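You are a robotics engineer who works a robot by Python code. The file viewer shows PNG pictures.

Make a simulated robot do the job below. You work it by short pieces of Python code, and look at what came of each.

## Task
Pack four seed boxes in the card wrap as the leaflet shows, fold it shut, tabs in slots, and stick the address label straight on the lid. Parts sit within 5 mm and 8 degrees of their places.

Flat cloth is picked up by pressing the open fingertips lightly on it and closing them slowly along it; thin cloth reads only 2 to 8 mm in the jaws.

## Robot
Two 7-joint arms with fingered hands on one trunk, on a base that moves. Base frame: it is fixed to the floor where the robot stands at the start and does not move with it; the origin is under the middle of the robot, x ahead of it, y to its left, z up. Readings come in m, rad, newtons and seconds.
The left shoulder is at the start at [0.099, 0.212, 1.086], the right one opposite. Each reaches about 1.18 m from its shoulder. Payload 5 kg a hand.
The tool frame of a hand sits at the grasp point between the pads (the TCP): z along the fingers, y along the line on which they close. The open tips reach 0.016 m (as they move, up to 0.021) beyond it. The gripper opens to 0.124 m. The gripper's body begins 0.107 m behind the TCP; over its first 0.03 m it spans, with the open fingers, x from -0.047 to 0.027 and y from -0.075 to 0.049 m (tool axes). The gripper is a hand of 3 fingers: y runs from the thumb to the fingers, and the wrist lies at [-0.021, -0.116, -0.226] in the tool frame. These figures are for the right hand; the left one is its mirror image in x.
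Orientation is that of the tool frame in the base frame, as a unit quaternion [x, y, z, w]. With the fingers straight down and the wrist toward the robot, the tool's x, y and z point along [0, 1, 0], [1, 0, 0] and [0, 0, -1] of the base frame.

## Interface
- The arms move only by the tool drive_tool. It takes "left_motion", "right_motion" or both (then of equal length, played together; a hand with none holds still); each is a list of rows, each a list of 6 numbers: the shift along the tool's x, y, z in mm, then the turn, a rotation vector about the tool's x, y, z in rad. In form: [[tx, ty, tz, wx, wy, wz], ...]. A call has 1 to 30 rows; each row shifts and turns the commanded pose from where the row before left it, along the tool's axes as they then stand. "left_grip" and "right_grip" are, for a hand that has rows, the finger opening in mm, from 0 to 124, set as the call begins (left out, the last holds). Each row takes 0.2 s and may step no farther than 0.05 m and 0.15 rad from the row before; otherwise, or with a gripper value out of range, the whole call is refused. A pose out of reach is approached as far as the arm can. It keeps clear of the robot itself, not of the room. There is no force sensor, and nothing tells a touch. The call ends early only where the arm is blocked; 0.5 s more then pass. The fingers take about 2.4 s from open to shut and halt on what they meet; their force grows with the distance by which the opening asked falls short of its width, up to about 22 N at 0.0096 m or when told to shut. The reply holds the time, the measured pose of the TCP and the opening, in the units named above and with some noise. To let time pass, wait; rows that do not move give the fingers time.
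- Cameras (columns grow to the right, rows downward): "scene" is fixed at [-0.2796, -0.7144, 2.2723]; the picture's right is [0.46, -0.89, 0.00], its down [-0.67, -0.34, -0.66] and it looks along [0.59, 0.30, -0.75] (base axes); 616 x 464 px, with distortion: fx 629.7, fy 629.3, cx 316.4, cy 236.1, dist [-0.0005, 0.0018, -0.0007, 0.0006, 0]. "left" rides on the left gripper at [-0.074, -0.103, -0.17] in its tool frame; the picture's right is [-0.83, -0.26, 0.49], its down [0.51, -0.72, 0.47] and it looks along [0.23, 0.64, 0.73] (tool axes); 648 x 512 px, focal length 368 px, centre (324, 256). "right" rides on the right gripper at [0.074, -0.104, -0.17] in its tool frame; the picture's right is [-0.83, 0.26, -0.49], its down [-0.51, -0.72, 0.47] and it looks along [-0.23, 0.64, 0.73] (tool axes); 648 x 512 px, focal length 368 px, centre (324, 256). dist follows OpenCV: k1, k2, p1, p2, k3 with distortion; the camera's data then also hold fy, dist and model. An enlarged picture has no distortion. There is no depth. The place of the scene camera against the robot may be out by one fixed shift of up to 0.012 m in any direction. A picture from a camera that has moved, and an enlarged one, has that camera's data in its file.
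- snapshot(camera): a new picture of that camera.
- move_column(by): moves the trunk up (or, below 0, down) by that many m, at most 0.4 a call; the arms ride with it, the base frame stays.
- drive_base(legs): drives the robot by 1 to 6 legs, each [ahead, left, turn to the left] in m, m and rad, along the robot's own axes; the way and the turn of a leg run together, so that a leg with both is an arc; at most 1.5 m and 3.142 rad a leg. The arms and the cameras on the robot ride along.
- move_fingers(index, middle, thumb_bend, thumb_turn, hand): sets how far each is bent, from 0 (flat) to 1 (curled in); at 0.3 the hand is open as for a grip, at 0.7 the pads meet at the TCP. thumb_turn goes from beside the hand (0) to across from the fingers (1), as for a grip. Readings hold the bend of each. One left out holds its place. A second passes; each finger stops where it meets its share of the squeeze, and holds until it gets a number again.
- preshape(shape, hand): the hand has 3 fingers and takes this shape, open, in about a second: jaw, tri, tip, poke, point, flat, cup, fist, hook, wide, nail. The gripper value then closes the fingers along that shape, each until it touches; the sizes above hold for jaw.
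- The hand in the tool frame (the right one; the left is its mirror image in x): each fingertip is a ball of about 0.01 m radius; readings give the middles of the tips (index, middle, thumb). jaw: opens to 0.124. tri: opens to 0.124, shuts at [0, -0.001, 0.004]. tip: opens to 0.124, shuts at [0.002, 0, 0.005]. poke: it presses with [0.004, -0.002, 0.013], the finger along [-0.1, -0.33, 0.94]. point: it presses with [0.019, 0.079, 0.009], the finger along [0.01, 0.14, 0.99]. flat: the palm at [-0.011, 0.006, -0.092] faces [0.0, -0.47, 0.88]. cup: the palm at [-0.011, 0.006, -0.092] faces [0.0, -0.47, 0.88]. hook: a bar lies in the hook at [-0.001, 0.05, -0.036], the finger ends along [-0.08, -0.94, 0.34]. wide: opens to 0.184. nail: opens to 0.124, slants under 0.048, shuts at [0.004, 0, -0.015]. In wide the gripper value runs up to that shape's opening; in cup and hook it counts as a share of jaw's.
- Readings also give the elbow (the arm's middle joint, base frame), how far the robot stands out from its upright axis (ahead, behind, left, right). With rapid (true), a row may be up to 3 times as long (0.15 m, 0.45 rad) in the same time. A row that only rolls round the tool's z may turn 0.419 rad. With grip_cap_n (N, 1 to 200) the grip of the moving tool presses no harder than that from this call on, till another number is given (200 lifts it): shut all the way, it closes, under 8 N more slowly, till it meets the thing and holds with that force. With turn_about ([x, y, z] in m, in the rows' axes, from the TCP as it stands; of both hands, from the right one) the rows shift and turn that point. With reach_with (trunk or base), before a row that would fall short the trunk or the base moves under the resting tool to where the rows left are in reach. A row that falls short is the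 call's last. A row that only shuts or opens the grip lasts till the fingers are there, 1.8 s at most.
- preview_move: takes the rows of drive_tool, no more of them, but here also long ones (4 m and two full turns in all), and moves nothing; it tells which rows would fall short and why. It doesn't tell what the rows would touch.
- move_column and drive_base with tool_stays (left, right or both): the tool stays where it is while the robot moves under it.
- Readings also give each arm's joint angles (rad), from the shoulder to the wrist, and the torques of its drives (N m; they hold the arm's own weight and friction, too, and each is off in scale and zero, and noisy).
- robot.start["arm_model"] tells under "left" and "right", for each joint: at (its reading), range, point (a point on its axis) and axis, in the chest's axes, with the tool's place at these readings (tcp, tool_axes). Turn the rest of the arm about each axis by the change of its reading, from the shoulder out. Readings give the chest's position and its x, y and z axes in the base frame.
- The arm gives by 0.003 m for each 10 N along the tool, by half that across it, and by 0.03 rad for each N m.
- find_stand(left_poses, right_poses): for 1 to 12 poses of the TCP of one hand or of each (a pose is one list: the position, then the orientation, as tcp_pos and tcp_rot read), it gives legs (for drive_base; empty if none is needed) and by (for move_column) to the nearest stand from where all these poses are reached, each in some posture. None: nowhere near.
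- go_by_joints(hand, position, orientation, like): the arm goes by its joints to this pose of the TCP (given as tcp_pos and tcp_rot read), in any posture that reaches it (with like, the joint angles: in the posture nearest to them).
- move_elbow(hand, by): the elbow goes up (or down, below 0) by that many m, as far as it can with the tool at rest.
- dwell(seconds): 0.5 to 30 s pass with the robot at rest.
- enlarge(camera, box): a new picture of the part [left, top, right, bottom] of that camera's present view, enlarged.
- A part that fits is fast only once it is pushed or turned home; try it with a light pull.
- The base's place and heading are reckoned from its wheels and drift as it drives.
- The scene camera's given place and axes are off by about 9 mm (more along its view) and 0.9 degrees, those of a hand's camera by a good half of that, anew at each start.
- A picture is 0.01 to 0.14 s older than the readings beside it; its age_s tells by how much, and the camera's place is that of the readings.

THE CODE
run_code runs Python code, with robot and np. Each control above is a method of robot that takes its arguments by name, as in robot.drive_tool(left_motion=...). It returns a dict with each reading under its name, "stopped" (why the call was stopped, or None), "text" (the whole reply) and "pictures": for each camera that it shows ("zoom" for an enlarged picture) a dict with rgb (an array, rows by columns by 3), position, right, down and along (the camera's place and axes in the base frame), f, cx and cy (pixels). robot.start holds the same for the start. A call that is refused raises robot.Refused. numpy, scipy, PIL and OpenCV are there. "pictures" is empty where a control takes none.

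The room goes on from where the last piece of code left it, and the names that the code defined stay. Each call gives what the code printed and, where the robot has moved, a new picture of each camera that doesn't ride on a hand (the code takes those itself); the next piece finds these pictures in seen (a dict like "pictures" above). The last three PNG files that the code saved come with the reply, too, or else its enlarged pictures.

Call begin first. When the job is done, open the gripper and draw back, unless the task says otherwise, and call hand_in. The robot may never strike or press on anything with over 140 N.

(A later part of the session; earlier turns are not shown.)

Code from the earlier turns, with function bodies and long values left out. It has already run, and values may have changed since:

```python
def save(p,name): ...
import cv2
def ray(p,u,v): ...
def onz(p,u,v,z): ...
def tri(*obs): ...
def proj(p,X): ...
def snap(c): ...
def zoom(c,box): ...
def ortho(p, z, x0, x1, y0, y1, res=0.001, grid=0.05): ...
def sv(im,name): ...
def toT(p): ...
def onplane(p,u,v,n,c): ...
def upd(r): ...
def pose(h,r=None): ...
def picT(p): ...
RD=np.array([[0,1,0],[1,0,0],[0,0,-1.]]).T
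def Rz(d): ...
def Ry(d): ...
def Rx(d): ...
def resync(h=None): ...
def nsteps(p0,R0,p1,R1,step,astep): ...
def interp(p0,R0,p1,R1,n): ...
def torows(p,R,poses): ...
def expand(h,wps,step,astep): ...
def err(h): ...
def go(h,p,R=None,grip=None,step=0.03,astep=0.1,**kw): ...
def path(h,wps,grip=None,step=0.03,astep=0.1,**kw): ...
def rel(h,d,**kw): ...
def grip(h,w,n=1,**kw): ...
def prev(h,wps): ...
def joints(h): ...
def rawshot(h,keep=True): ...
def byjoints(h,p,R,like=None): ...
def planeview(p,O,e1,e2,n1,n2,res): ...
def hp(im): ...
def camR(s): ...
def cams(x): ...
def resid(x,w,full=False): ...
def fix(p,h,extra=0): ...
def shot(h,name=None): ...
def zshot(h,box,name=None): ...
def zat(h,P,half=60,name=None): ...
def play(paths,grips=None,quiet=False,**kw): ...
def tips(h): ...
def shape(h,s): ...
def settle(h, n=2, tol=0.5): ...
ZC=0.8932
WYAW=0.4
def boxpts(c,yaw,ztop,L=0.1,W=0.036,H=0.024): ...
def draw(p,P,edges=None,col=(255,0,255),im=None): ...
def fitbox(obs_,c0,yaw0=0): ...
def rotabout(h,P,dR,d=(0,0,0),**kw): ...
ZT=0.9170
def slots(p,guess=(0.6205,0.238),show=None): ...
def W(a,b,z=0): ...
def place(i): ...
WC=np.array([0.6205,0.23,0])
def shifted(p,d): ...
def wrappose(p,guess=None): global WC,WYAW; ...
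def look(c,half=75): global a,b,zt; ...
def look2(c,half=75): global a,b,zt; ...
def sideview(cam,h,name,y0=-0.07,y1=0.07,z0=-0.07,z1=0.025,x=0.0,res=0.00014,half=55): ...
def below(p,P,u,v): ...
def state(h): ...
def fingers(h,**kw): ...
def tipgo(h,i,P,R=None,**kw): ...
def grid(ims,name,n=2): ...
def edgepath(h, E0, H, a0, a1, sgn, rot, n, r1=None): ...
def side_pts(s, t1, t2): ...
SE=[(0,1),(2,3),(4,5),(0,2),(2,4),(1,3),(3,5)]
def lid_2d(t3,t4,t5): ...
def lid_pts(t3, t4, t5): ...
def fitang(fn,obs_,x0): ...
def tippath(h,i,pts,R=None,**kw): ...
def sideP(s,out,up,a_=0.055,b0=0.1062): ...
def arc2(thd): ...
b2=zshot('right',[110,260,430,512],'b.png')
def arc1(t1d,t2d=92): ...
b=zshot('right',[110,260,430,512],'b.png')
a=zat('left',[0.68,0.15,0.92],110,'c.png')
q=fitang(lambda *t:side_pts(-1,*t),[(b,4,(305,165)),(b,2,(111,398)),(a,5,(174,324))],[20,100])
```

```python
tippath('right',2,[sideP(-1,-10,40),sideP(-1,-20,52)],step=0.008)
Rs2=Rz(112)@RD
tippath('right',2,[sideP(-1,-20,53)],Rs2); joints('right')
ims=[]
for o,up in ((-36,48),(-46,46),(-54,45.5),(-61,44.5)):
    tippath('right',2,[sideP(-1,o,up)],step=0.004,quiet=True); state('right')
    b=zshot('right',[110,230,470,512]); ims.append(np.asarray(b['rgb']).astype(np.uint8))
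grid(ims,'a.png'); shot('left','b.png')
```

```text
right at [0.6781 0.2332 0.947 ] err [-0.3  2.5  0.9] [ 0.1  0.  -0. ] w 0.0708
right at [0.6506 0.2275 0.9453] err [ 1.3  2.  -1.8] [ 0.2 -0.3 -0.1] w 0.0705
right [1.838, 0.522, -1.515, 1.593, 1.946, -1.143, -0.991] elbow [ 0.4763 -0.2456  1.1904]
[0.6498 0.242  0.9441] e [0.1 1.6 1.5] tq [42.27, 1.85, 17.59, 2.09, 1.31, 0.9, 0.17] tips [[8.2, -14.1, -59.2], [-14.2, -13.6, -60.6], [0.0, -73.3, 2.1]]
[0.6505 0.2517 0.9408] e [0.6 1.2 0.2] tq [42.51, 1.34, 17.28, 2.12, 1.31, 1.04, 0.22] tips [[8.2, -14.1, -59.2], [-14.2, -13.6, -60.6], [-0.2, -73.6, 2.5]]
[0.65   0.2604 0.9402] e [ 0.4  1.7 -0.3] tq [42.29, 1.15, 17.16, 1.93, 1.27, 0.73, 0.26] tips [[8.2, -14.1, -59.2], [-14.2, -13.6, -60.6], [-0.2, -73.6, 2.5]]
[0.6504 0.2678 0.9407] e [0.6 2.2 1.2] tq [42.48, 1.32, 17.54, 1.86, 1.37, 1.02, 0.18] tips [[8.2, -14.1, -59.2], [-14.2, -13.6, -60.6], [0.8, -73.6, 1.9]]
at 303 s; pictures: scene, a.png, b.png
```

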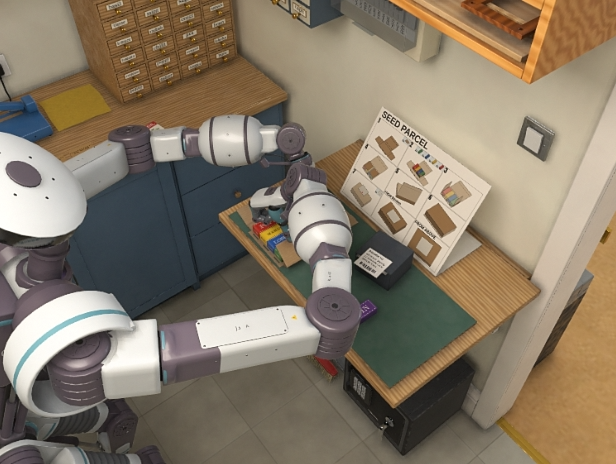

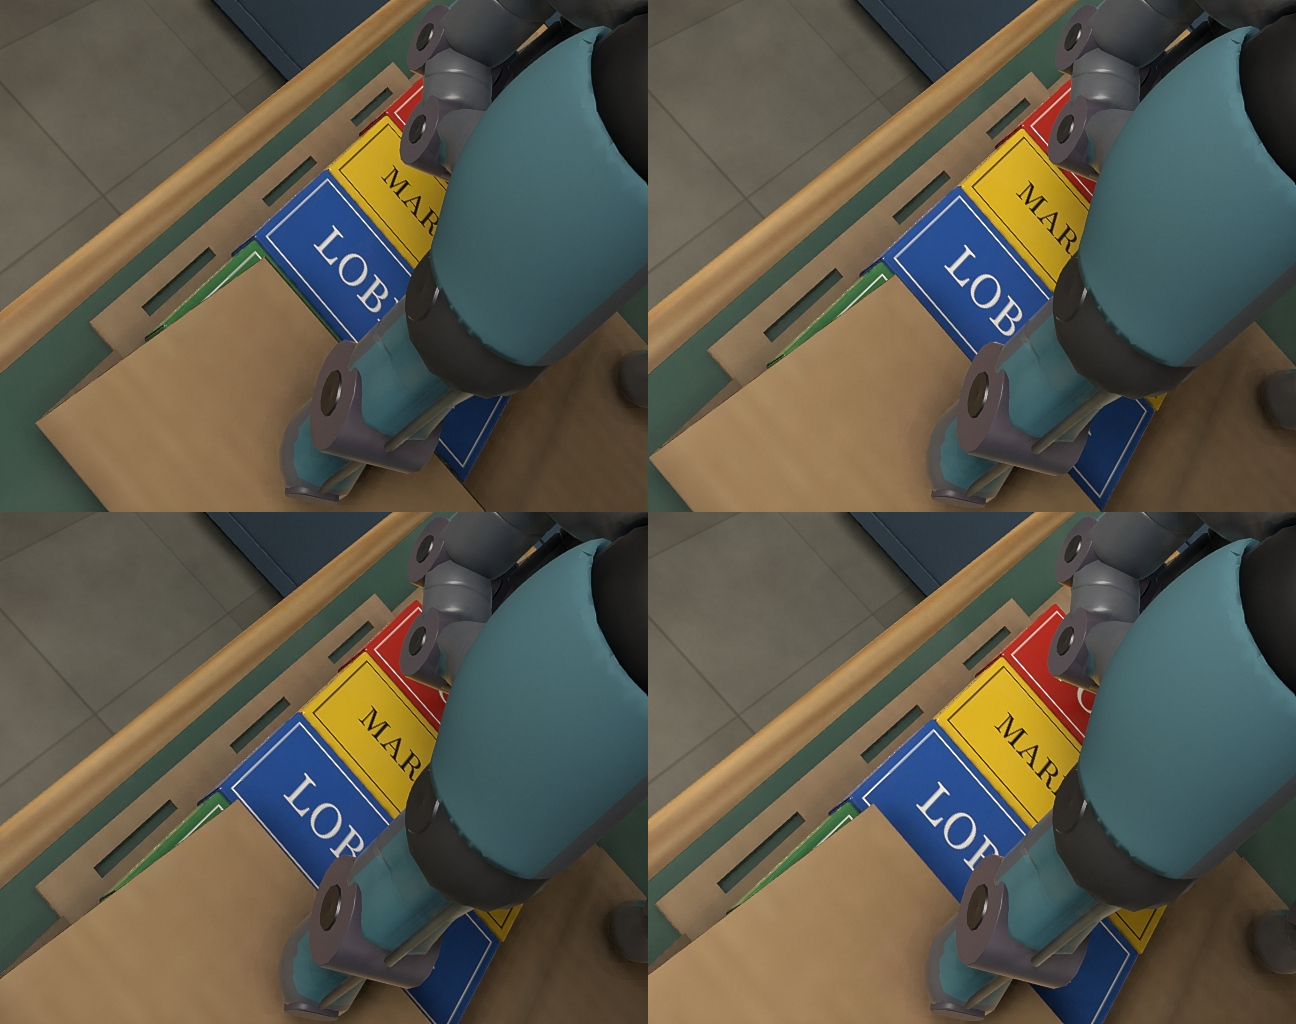

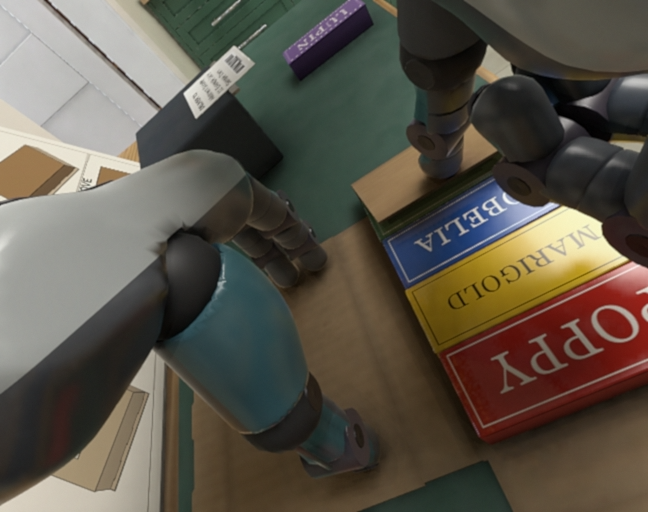

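```python
def toW(P): return Rz(-WYAW)@(np.asarray(P)-WC)
wrappose(zshot('right',[110,230,470,512]))
a=zshot('left',[330,140,648,460],'a.png')
b=zshot('right',[50,230,410,512],'b.png')
sv(ortho(b,ZT,0.60,0.70,0.13,0.33,0.0002,0.01),'c.png')
```

```text
wrap [0.6246 0.2453 0.    ] -0.9657501483317897
at 303 s; pictures: a.png, b.png, c.png
```

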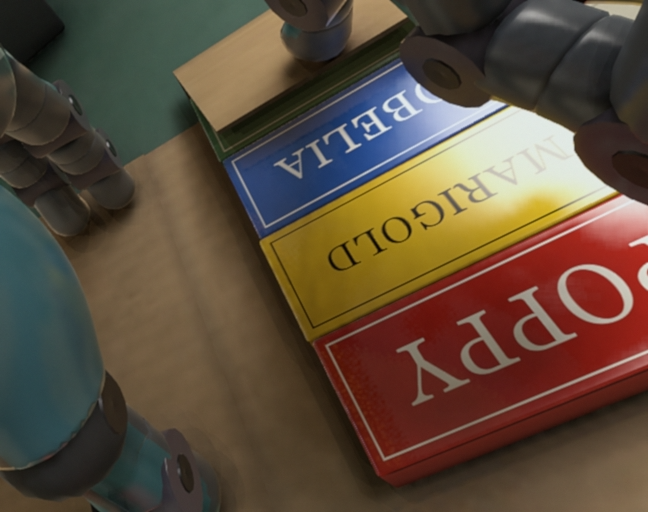

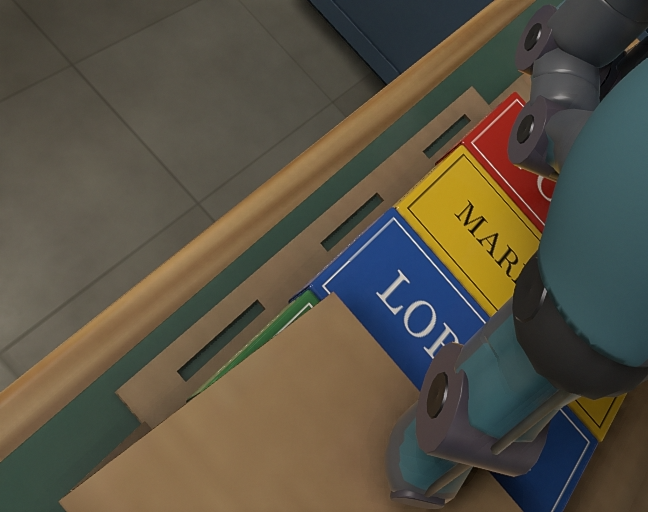

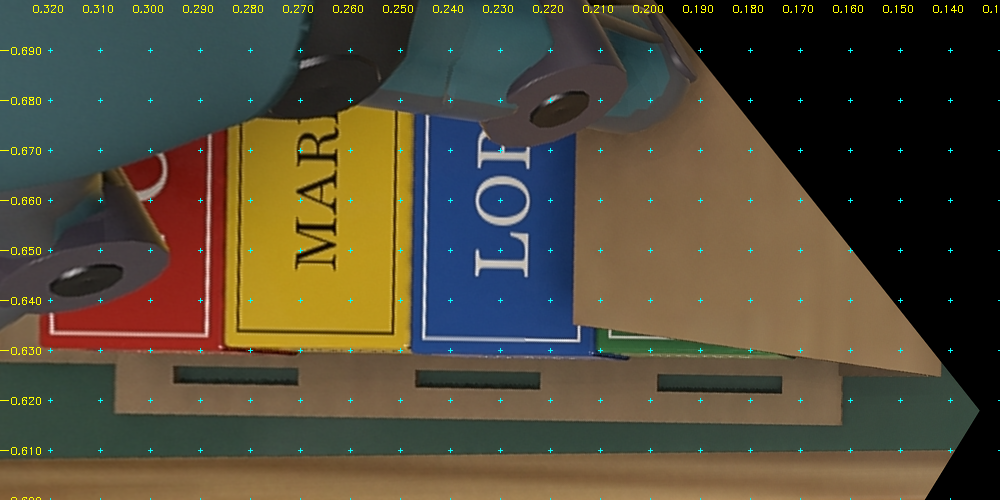

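```python
q=fitang(lambda *t:side_pts(-1,*t),[(b,4,(331,292)),(b,2,(60,500)),(a,5,(216,133)),(a,3,(175,71))],[45,120])
print(toW(tips('right')[2]))
ims=[]
for o,up in ((-64,42),(-66,39.5)):
    tippath('right',2,[sideP(-1,o,up)],step=0.002,quiet=True); state('right')
    b=zshot('right',[50,230,410,512]); a=zshot('left',[330,140,648,460]); ims+=[np.asarray(b['rgb']).astype(np.uint8),cv2.resize(np.asarray(a['rgb']).astype(np.uint8),(648,512))]
grid(ims,'a.png')
sv(ortho(b,ZT,0.60,0.70,0.13,0.33,0.0002,0.01),'c.png')
```

```text
angles [ 31.8761 128.383 ] res mm [ 0.2  0.7  0.2  0.2 -0.9  0.6 -2.3  1.8]
[ 0.0533 -0.0452  0.9389]
[0.6512 0.2716 0.936 ] e [-0.8  0.9 -0.4] tq [42.17, 1.96, 16.55, 1.48, 1.08, 0.77, 0.16] tips [[8.2, -14.1, -59.2], [-14.2, -13.6, -60.6], [0.8, -73.6, 1.9]]
[0.6517 0.2737 0.9352] e [-0.4  1.   1.3] tq [40.69, 1.11, 15.11, 1.0, 0.72, 1.01, 0.04] tips [[8.2, -14.1, -59.2], [-14.2, -13.6, -60.6], [0.8, -73.6, 1.9]]
at 305 s; pictures: scene, a.png, c.png
```

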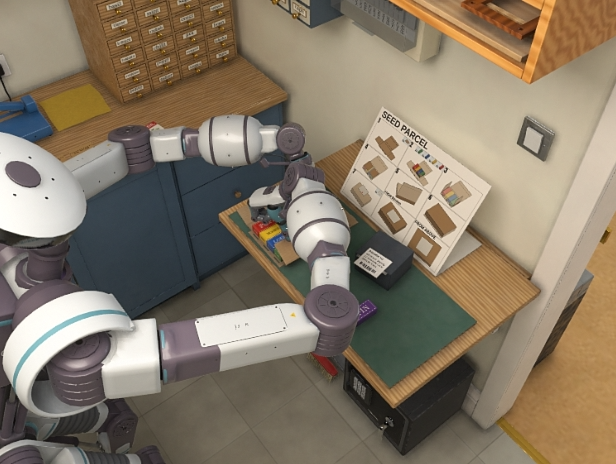

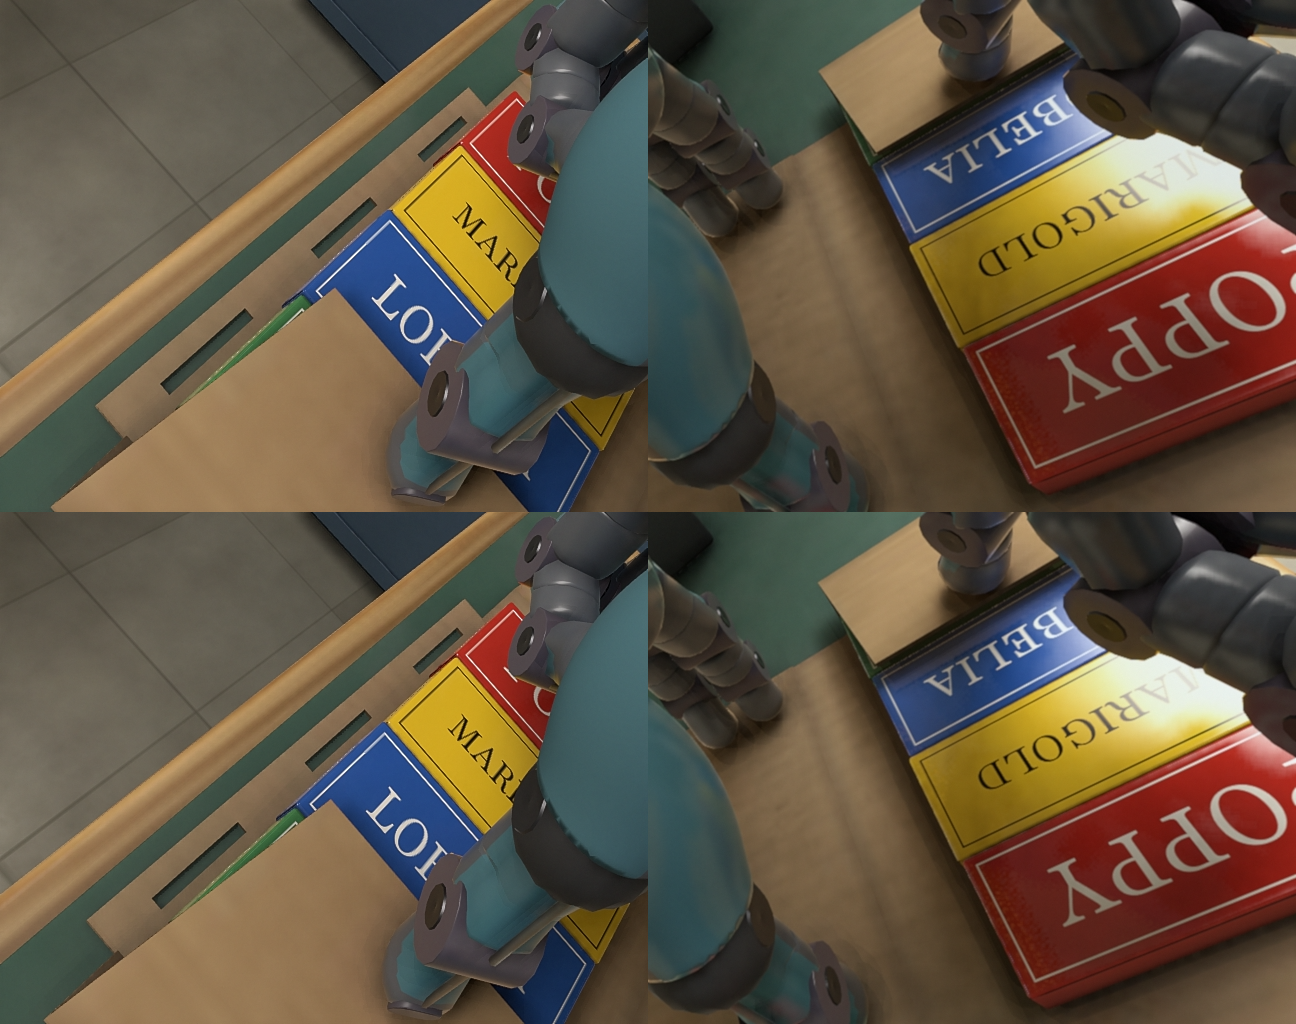

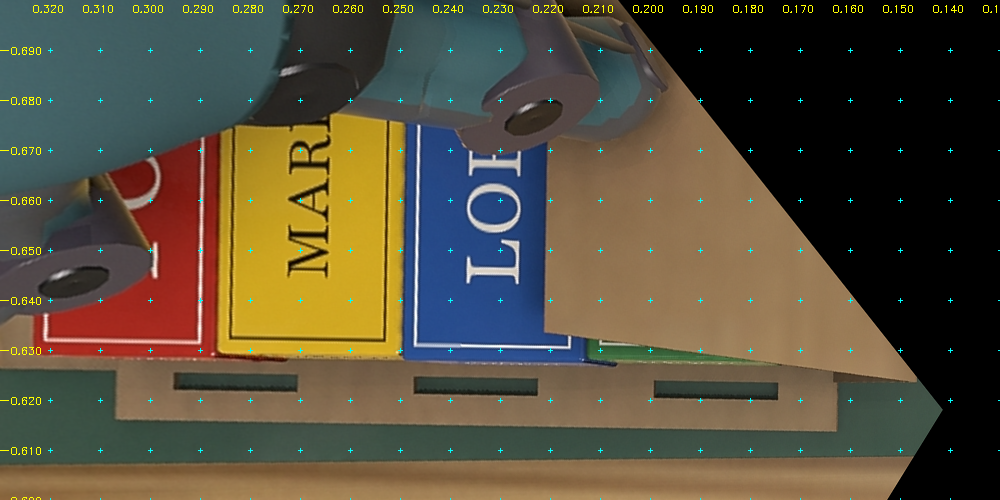

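```python
wrappose(b)
q=fitang(lambda *t:side_pts(-1,*t),[(b,4,(331,288)),(b,2,(45,507)),(a,5,(228,150)),(a,3,(171,69))],[45,120])
print(toW(tips('right')[2]))
tippath('right',2,[sideP(-1,-68,37.5)],step=0.002,quiet=True); state('right'); upd(robot.dwell(seconds=1.0)); state('right')
b=zshot('right',[50,230,410,512],'a.png'); a=zshot('left',[330,140,648,460],'b.png'); wrappose(b)
sv(ortho(b,ZT,0.60,0.70,0.13,0.33,0.0002,0.01),'c.png')
```

```text
wrap [0.6232 0.2449 0.    ] -0.9604373605691464
angles [ 48.8093 119.2432] res mm [-0.3  0.3  0.4 -0.  -0.1 -0.1 -0.6  0.1]
[ 0.0557 -0.0389  0.934 ]
[0.6511 0.275  0.9345] e [0.4 0.7 2.6] tq [39.56, 0.39, 14.69, 1.24, 0.94, 0.87, 0.07] tips [[8.2, -14.1, -59.2], [-14.2, -13.6, -60.6], [0.8, -75.9, 1.3]]
[0.651  0.2752 0.9345] e [0.3 0.8 2.6] tq [39.1, 1.32, 15.22, 1.2, 1.04, 0.96, 0.06] tips [[8.2, -14.1, -59.2], [-14.2, -13.6, -60.6], [0.8, -75.9, 1.3]]
wrap [0.6231 0.2457 0.    ] -1.0423199525438231
at 307 s; pictures: scene, a.png, b.png, c.png
```

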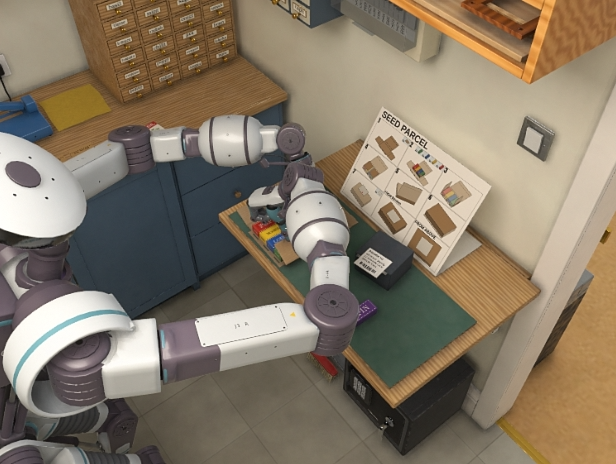

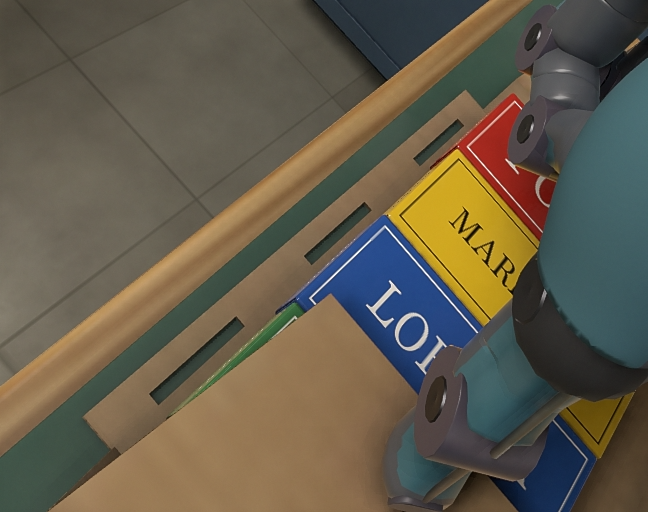

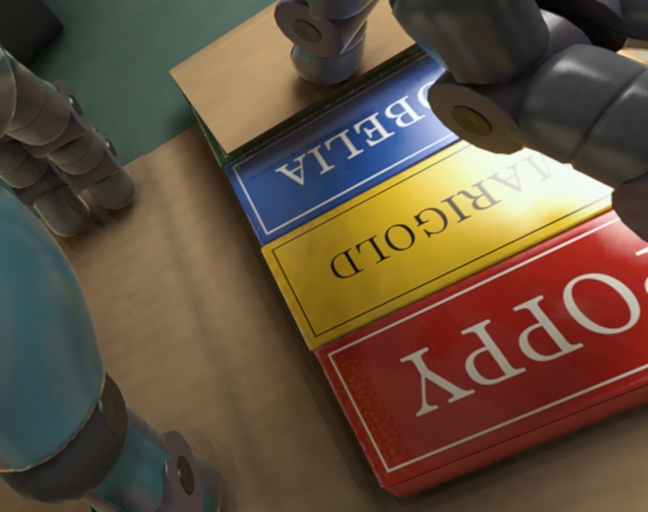

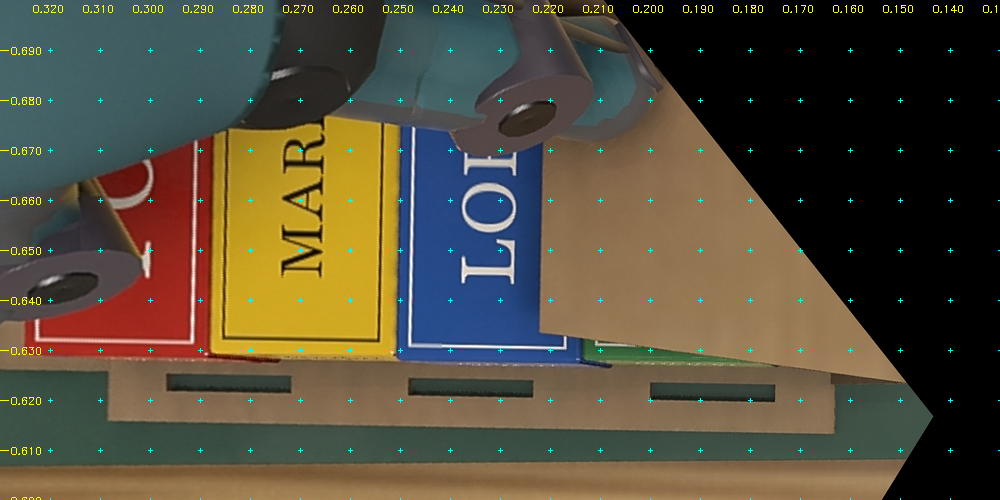

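```python
tippath('right',2,[sideP(-1,-62,46),sideP(-1,-45,56),sideP(-1,-20,66),sideP(-1,15,66)],step=0.008)
tippath('right',2,[sideP(-1,35,55)],Rz(75)@RD); upd(robot.dwell(seconds=1.0))
b=zshot('right',[130,170,450,430],'a.png'); a=zshot('left',[300,60,648,460],'b.png'); wrappose(zat('right',[0.63,0.24,0.9],110))
```

```text
right at [0.6476 0.1965 0.9598] err [-0.5  2.3  0. ] [ 0.   0.  -0.1] w 0.07
right at [0.6917 0.1754 0.9496] err [-2.1  1.6 -0.6] [ 0.1  0.5 -0.1] w 0.07
wrap [0.6244 0.2439 0.    ] -1.1066317659712537
at 314 s; pictures: scene, a.png, b.png
```

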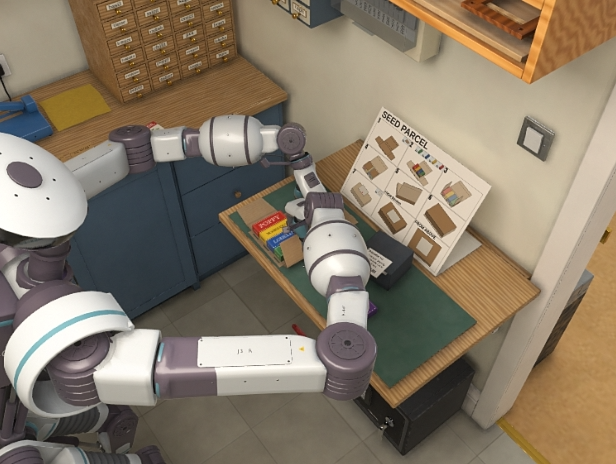

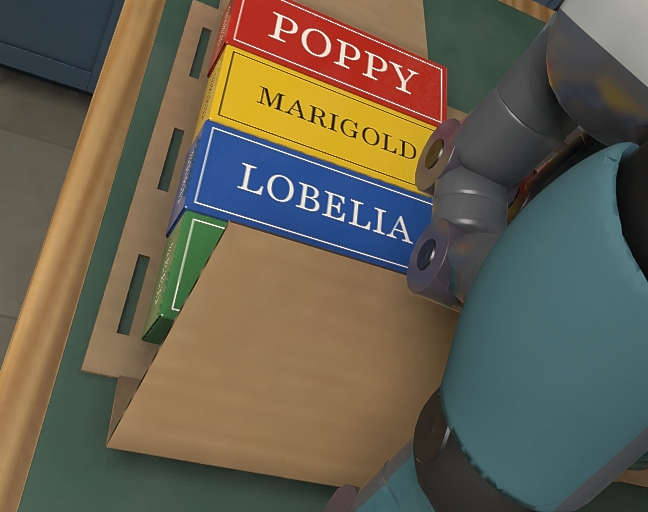

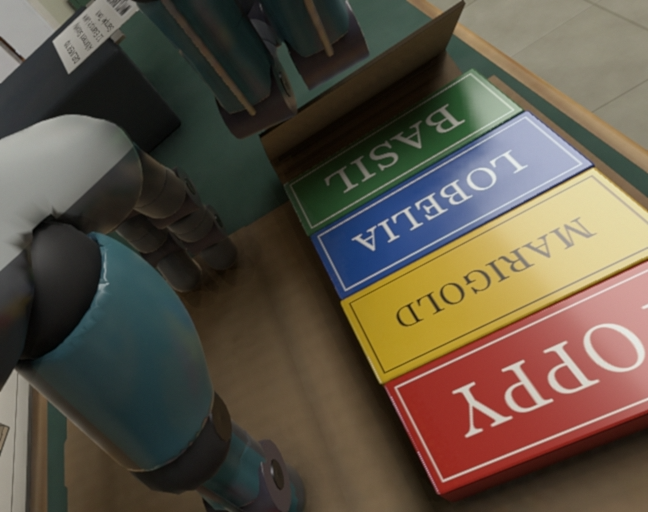

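```python
q=fitang(lambda *t:side_pts(-1,*t),[(b,4,(229,222)),(b,2,(107,446)),(a,5,(259,136)),(a,4,(464,2)),(a,2,(446,50))],[20,100])
print([toW(P) for P in side_pts(-1,*q)])
```

```text
angles [ 28.4961 102.8637] res mm [-0.1  0.5 -0.3  0.5  0.1  0.3  0.3 -0.3 -1.5 -1.8]
[array([ 0.0025, -0.08  ,  0.8925]), array([ 0.1085, -0.08  ,  0.8925]), array([ 0.0025, -0.1037,  0.9054]), array([ 0.1085, -0.1037,  0.9054]), array([ 0.0105, -0.0565,  0.959 ]), array([ 0.1005, -0.0565,  0.959 ])]
at 314 s; pictures: none, as the robot has not moved
```

```python
Rs=Rz(90+WYAW)@RD
tippath('right',2,[sideP(-1,25,35),sideP(-1,20,13.5)],Rs,step=0.008); state('right'); print(toW(tips('right')[2]))
ims=[]
for o,up in ((7,13),(0,14.5),(-7,16.5),(-13,17.5)):
    tippath('right',2,[sideP(-1,o,up)],step=0.003,quiet=True); state('right'); print(toW(tips('right')[2]))
    b=zshot('right',[130,250,460,512]); ims.append(np.asarray(b['rgb']).astype(np.uint8)[:512,:648])
ims=[cv2.resize(i,(648,512)) for i in ims]
grid(ims,'a.png'); a=zshot('left',[300,60,648,460],'b.png')
```

```text
right at [0.6766 0.1924 0.9062] err [-1.2  3.1 -2.5] [ 0.2 -0.2 -0.1] w 0.07
[0.6766 0.1924 0.9062] e [-1.2  3.1 -2.5] tq [40.78, 3.08, 17.51, 2.0, 1.0, 1.07, 0.29] tips [[8.2, -14.1, -59.2], [-13.8, -14.5, -58.7], [-0.5, -72.6, 2.7]]
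[ 0.0535 -0.1231  0.9033]
[0.6788 0.2045 0.9078] e [ 0.7  2.2 -0.4] tq [40.77, 1.37, 17.39, 2.2, 1.1, 1.22, 0.29] tips [[8.2, -14.1, -59.2], [-14.2, -14.2, -60.6], [-0.5, -74.8, 2.1]]
[ 0.0555 -0.1132  0.9056]
[0.6804 0.212  0.9076] e [ 2.2  0.6 -1.5] tq [40.38, -0.74, 17.01, 2.36, 1.11, 1.9, 0.26] tips [[8.2, -14.1, -59.2], [-14.4, -13.8, -58.6], [-0.8, -78.4, -0.3]]
[ 0.0573 -0.1092  0.9081]
[0.6782 0.223  0.9087] e [0. 1. 0.] tq [40.06, 1.45, 17.5, 2.26, 1.24, 1.39, 0.24] tips [[8.2, -14.1, -59.2], [-14.4, -13.8, -58.6], [-0.6, -75.9, 0.5]]
[ 0.0545 -0.0957  0.9086]
[0.6785 0.2258 0.9122] e [0.1 0.3 1.7] tq [41.63, 1.38, 18.67, 2.42, 1.18, 1.53, 0.25] tips [[8.2, -14.1, -59.2], [-14.4, -13.8, -58.6], [0.6, -74.6, 1.2]]
[ 0.0537 -0.0916  0.9109]
at 320 s; pictures: scene, a.png, b.png
```

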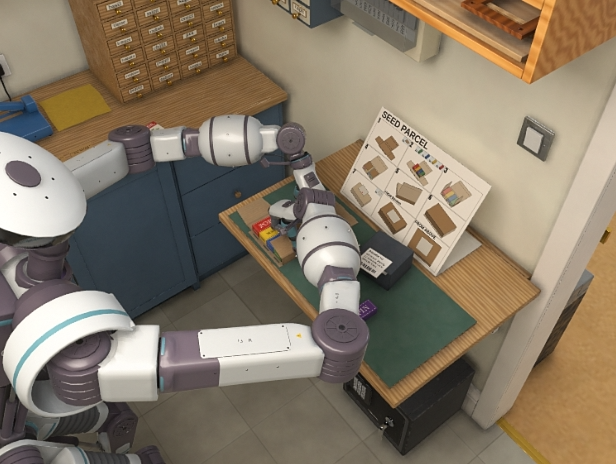

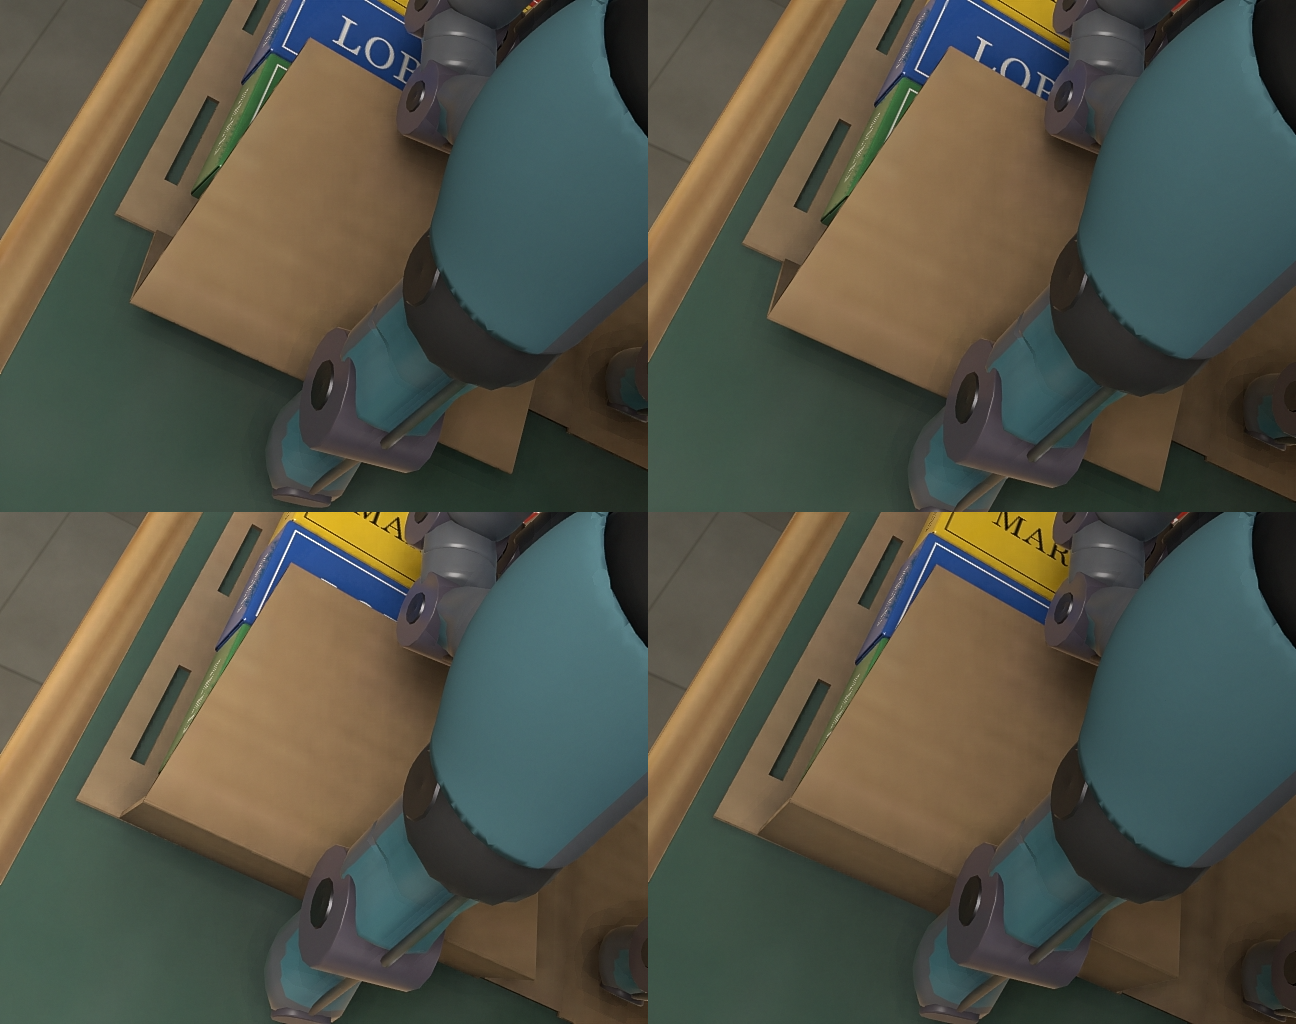

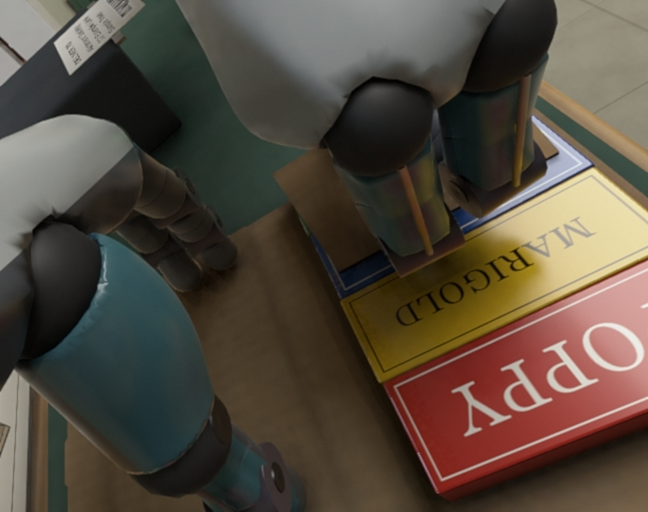

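```python
for o,up in ((-16,17),(-19,17)):
    tippath('right',2,[sideP(-1,o,up)],step=0.003,quiet=True); state('right'); print(toW(tips('right')[2]))
upd(robot.dwell(seconds=0.5))
b=zshot('right',[130,250,460,512],'a.png')
tippath('right',2,[sideP(-1,5,18),sideP(-1,20,60)],step=0.008)
go('right',[0.62,0.10,1.02],Rz(45)@RD); upd(robot.dwell(seconds=0.5))
b=zat('right',[0.67,0.24,0.91],110,'b.png'); a=zshot('left',[300,60,648,460],'c.png'); wrappose(b)
```

```text
[0.6801 0.2285 0.9101] e [ 0.5  1.3 -0.6] tq [42.26, 0.71, 17.94, 1.87, 0.99, 1.6, 0.25] tips [[8.2, -14.1, -59.2], [-14.4, -13.8, -58.6], [0.6, -74.6, 1.2]]
[ 0.0553 -0.0889  0.9088]
[0.6802 0.2321 0.9109] e [0.5 1.9 0.2] tq [41.58, -0.15, 18.26, 1.99, 1.24, 1.59, 0.22] tips [[8.2, -14.1, -59.2], [-14.4, -13.8, -58.6], [1.1, -76.5, 0.3]]
[ 0.0547 -0.0872  0.9106]
right at [0.6809 0.1947 0.9516] err [ 1.4  1.6 -1.2] [ 0.1  0.1 -0.1] w 0.0702
right at [0.6222 0.1029 1.0192] err [ 2.2  2.9 -0.8] [ 0.2 -0.   0.1] w 0.0702
wrap [0.6241 0.2444 0.    ] -1.484259251682899
at 327 s; pictures: scene, a.png, b.png, c.png
```

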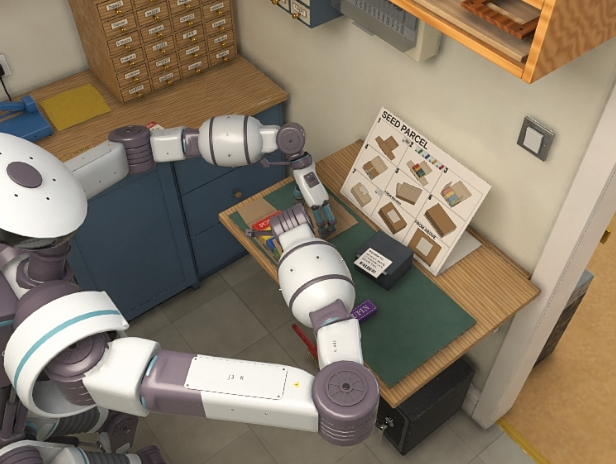

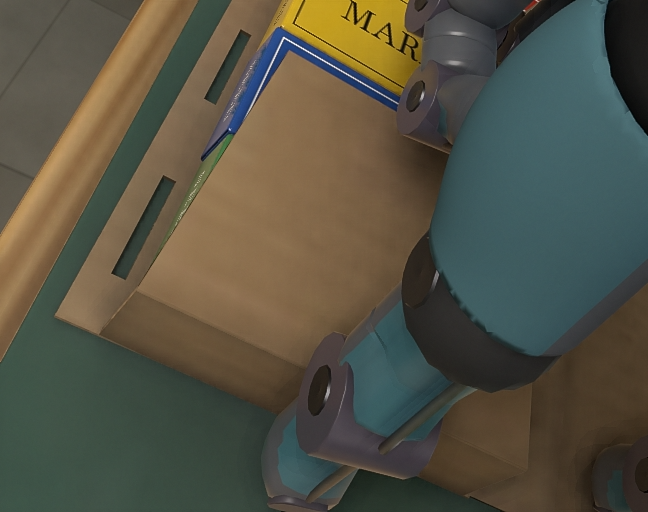

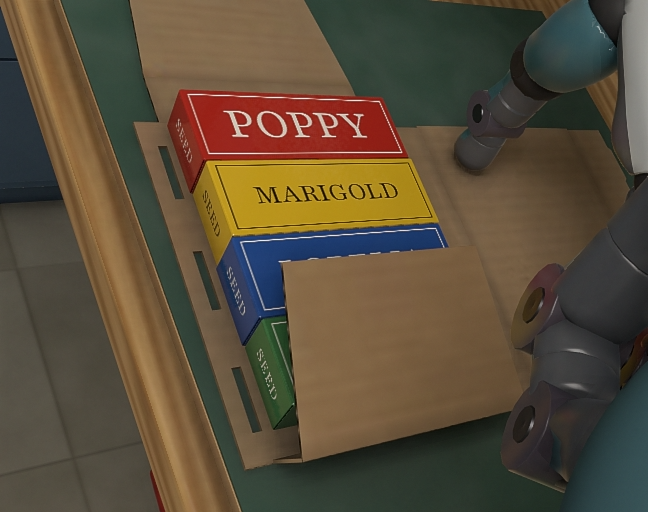

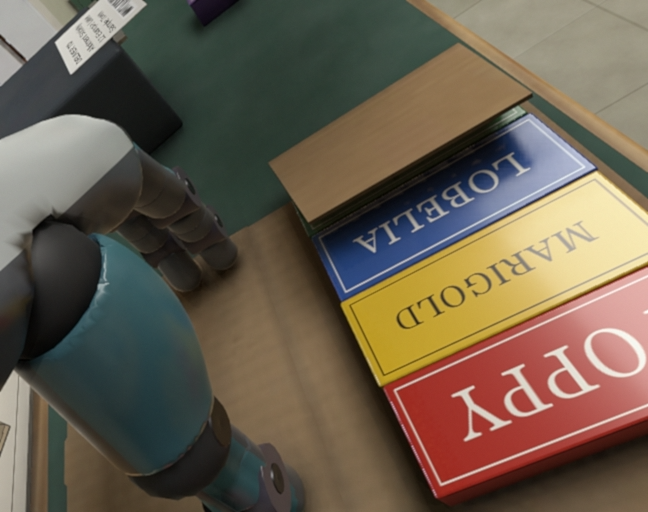

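```python
q=fitang(lambda *t:side_pts(-1,*t),[(b,4,(283,262)),(b,5,(476,247)),(b,2,(302,461)),(a,5,(309,223)),(a,4,(532,93)),(a,2,(459,42)),(a,3,(269,161))],[70,100])
def orthoW(p,z,a0,a1,b0,b1,res=0.0002,g=0.01):
    q=dict(p)
    for k in ('right','down','along'): q[k]=Rz(-WYAW)@p[k]
    q['position']=toW(p['position'])
    return ortho(q,z,a0,a1,b0,b1,res,g)
sv(orthoW(b,ZT,-0.02,0.13,-0.1,0.1),'a.png')
```

```text
angles [70.919 93.492] res mm [-1.2  0.1 -1.5 -0.8 -0.  -1.2 -0.3 -0.7 -0.6 -0.3 -1.4 -1.9 -1.6 -0.8]
at 327 s; pictures: a.png
```

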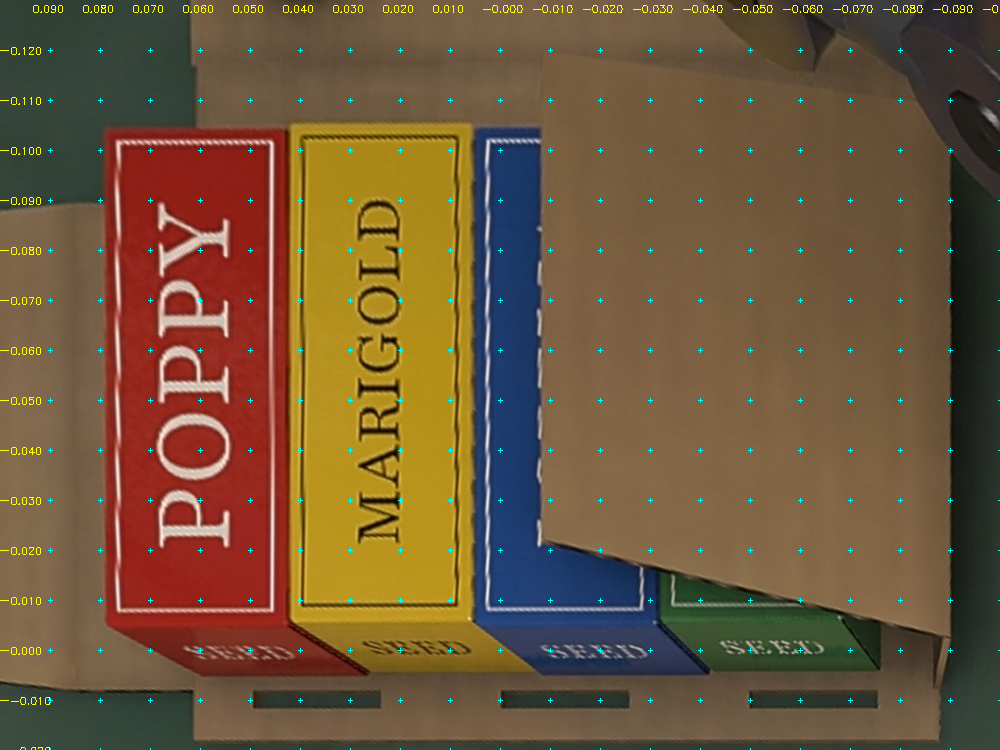

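```python
rel('left',[0,0,0.03],step=0.01)
go('left',[0.70,0.42,1.02],Rz(-80)@RD,grip=124)
shape('right','jaw'); upd(robot.dwell(seconds=1.0))
Rh=Rx(1.0)@Rz(90)@RD
path('right',[([0.72,0.17,1.02],Rz(80)@RD),([0.805,0.24,1.0],Rh),([0.805,0.24,0.925],Rh)],grip=100); joints('right'); state('right')
for z in (0.916,0.913,0.911,0.909):
    go('right',[0.805,0.24,z],quiet=True); state('right')
fingers('left',index=0.95,middle=0.95); upd(robot.dwell(seconds=3.5)); state('left')
shot('right','a.png'); a=shot('left','b.png')
```

```text
left at [0.7855 0.2382 0.9368] err [ 0.5  0.2 -0.2] [ 0.3 -0.1 -0.2] w 0.1007
left at [0.6963 0.4191 1.0184] err [-3.7 -0.9 -1.6] [-0.1 -0.5  0. ] w 0.1182
right at [0.8075 0.2409 0.9236] err [ 2.5  0.9 -1.4] [-0.2  0.1 -0.1] w 0.1007
right [1.827, 0.365, -1.496, 1.166, 1.911, -1.054, -0.899] elbow [ 0.4983 -0.1751  1.1797]
[0.8075 0.2409 0.9236] e [ 2.5  0.9 -1.4] tq [47.08, 0.64, 16.29, 1.65, 1.28, 0.92, 0.2] tips [[8.9, 59.8, 5.1], [-15.3, 60.0, 4.5], [0.1, -60.2, 4.0]]
[0.8044 0.2405 0.9137] e [-0.6  0.5 -2.3] tq [47.56, 0.71, 16.19, 1.57, 1.35, 0.83, 0.23] tips [[8.9, 59.8, 5.1], [-15.3, 60.0, 4.5], [0.1, -60.2, 4.0]]
[0.8056 0.2407 0.9103] e [ 0.6  0.7 -2.7] tq [48.21, 1.13, 16.49, 1.81, 1.31, 0.92, 0.23] tips [[8.9, 59.8, 5.1], [-15.3, 60.0, 4.5], [0.1, -60.2, 4.0]]
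[0.8053 0.2425 0.9097] e [ 0.3  2.5 -1.3] tq [47.82, 1.9, 16.31, 1.96, 1.24, 0.93, 0.29] tips [[8.9, 59.8, 5.1], [-15.3, 60.0, 4.5], [0.1, -60.2, 4.0]]
[0.8055 0.2428 0.9093] e [0.5 2.8 0.3] tq [43.64, 0.89, 13.49, 2.15, 1.07, 0.51, 0.29] tips [[8.9, 59.8, 5.1], [-16.3, 58.8, 4.6], [0.1, -60.2, 4.0]]
[0.6961 0.4192 1.0188] e [-3.9 -0.8 -1.2] tq [49.69, 5.52, 26.71, 6.08, 0.51, 0.98, 0.42] tips [[-7.1, -20.1, -25.2], [13.9, -14.5, -59.5], [-0.4, -73.1, 2.3]]
at 342 s; pictures: scene, a.png, b.png
```

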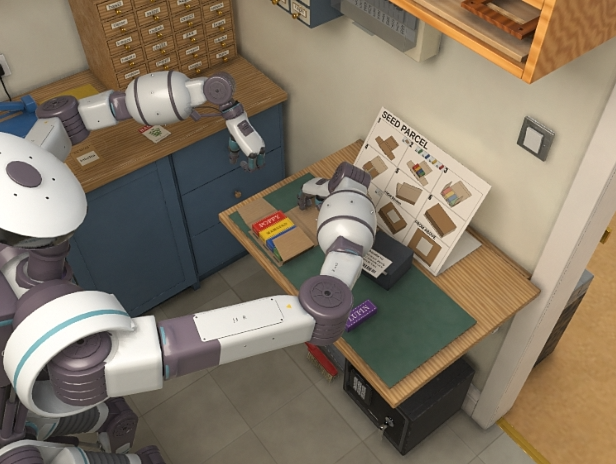

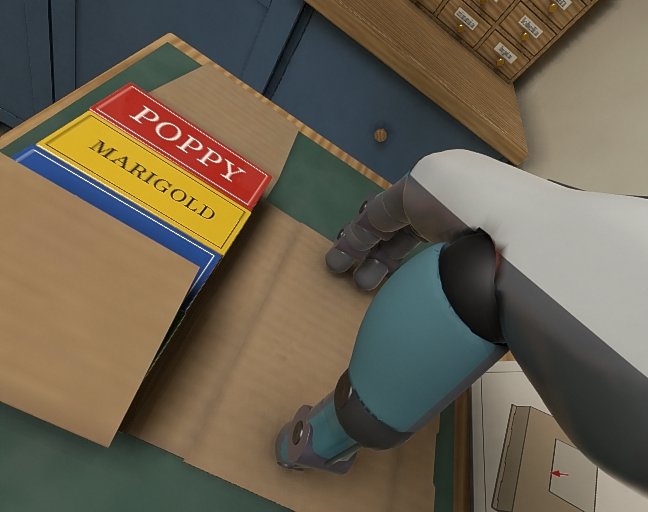

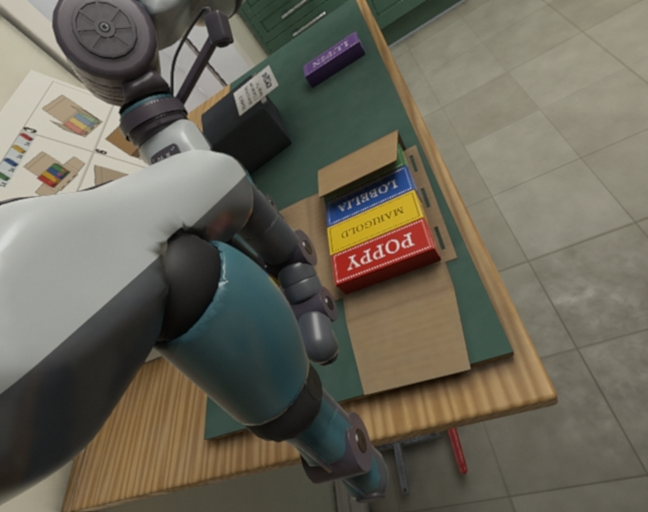

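```python
rel('right',[0,0,-0.0012],quiet=True); state('right')
fingers('left',index=0.95,middle=0.95); upd(robot.dwell(seconds=2)); state('left')
wrappose(zat('left',[0.63,0.24,0.9],80))
Rt=Rz(-90+WYAW)@Ry(-10)@RD
tippath('left',2,[W(0.0555,0.10,0.96),W(0.0555,0.098,0.9105)],Rt,step=0.012); state('left'); joints('left'); print(toW(tips('left')[2]))
upd(robot.dwell(seconds=0.5))
def boxview(name):
    global a,b
    b=zshot('right',[0,50,320,303]); a=zshot('left',[330,220,648,470])
    return b,a
b,a=boxview('x'); save(a,'a.png'); save(b,'b.png')
try: wrappose(a)
except AssertionError as e: print(e)
sv(orthoW(a,ZT,-0.02,0.13,-0.1,0.1),'c.png')
```

```text
[0.8031 0.2425 0.91  ] e [-1.9  2.5  2.2] tq [42.88, 2.29, 12.66, 1.32, 0.77, 0.32, 0.22] tips [[9.0, 58.9, 4.8], [-14.6, 57.5, 4.8], [-1.0, -58.8, 4.1]]
[0.696  0.4191 1.0189] e [-4.  -0.9 -1.1] tq [50.34, 5.94, 26.05, 5.72, 0.5, 0.88, 0.44] tips [[-7.6, -13.4, -58.5], [13.9, -14.5, -59.5], [-0.4, -73.1, 2.3]]
wrap [0.6236 0.2471 0.    ] -1.5691654512849436
left at [0.6788 0.2721 0.9248] err [-1.4  0.2 -0.7] [ 0.3 -0.1  0.1] w 0.0702
[0.6788 0.2721 0.9248] e [-1.4  0.2 -0.7] tq [52.41, 6.48, 26.21, 6.63, 0.67, 0.84, 0.38] tips [[-7.6, -13.4, -58.5], [13.9, -14.5, -59.5], [-0.4, -73.1, 2.3]]
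left [1.506, 0.782, -1.133, 1.634, 1.876, -1.141, -0.979] elbow [0.3543 0.6989 1.0998]
[0.0539 0.0982 0.9102]
wrap [0.6246 0.2466 0.    ] -1.5733272517454076
at 351 s; pictures: scene, a.png, b.png, c.png
```

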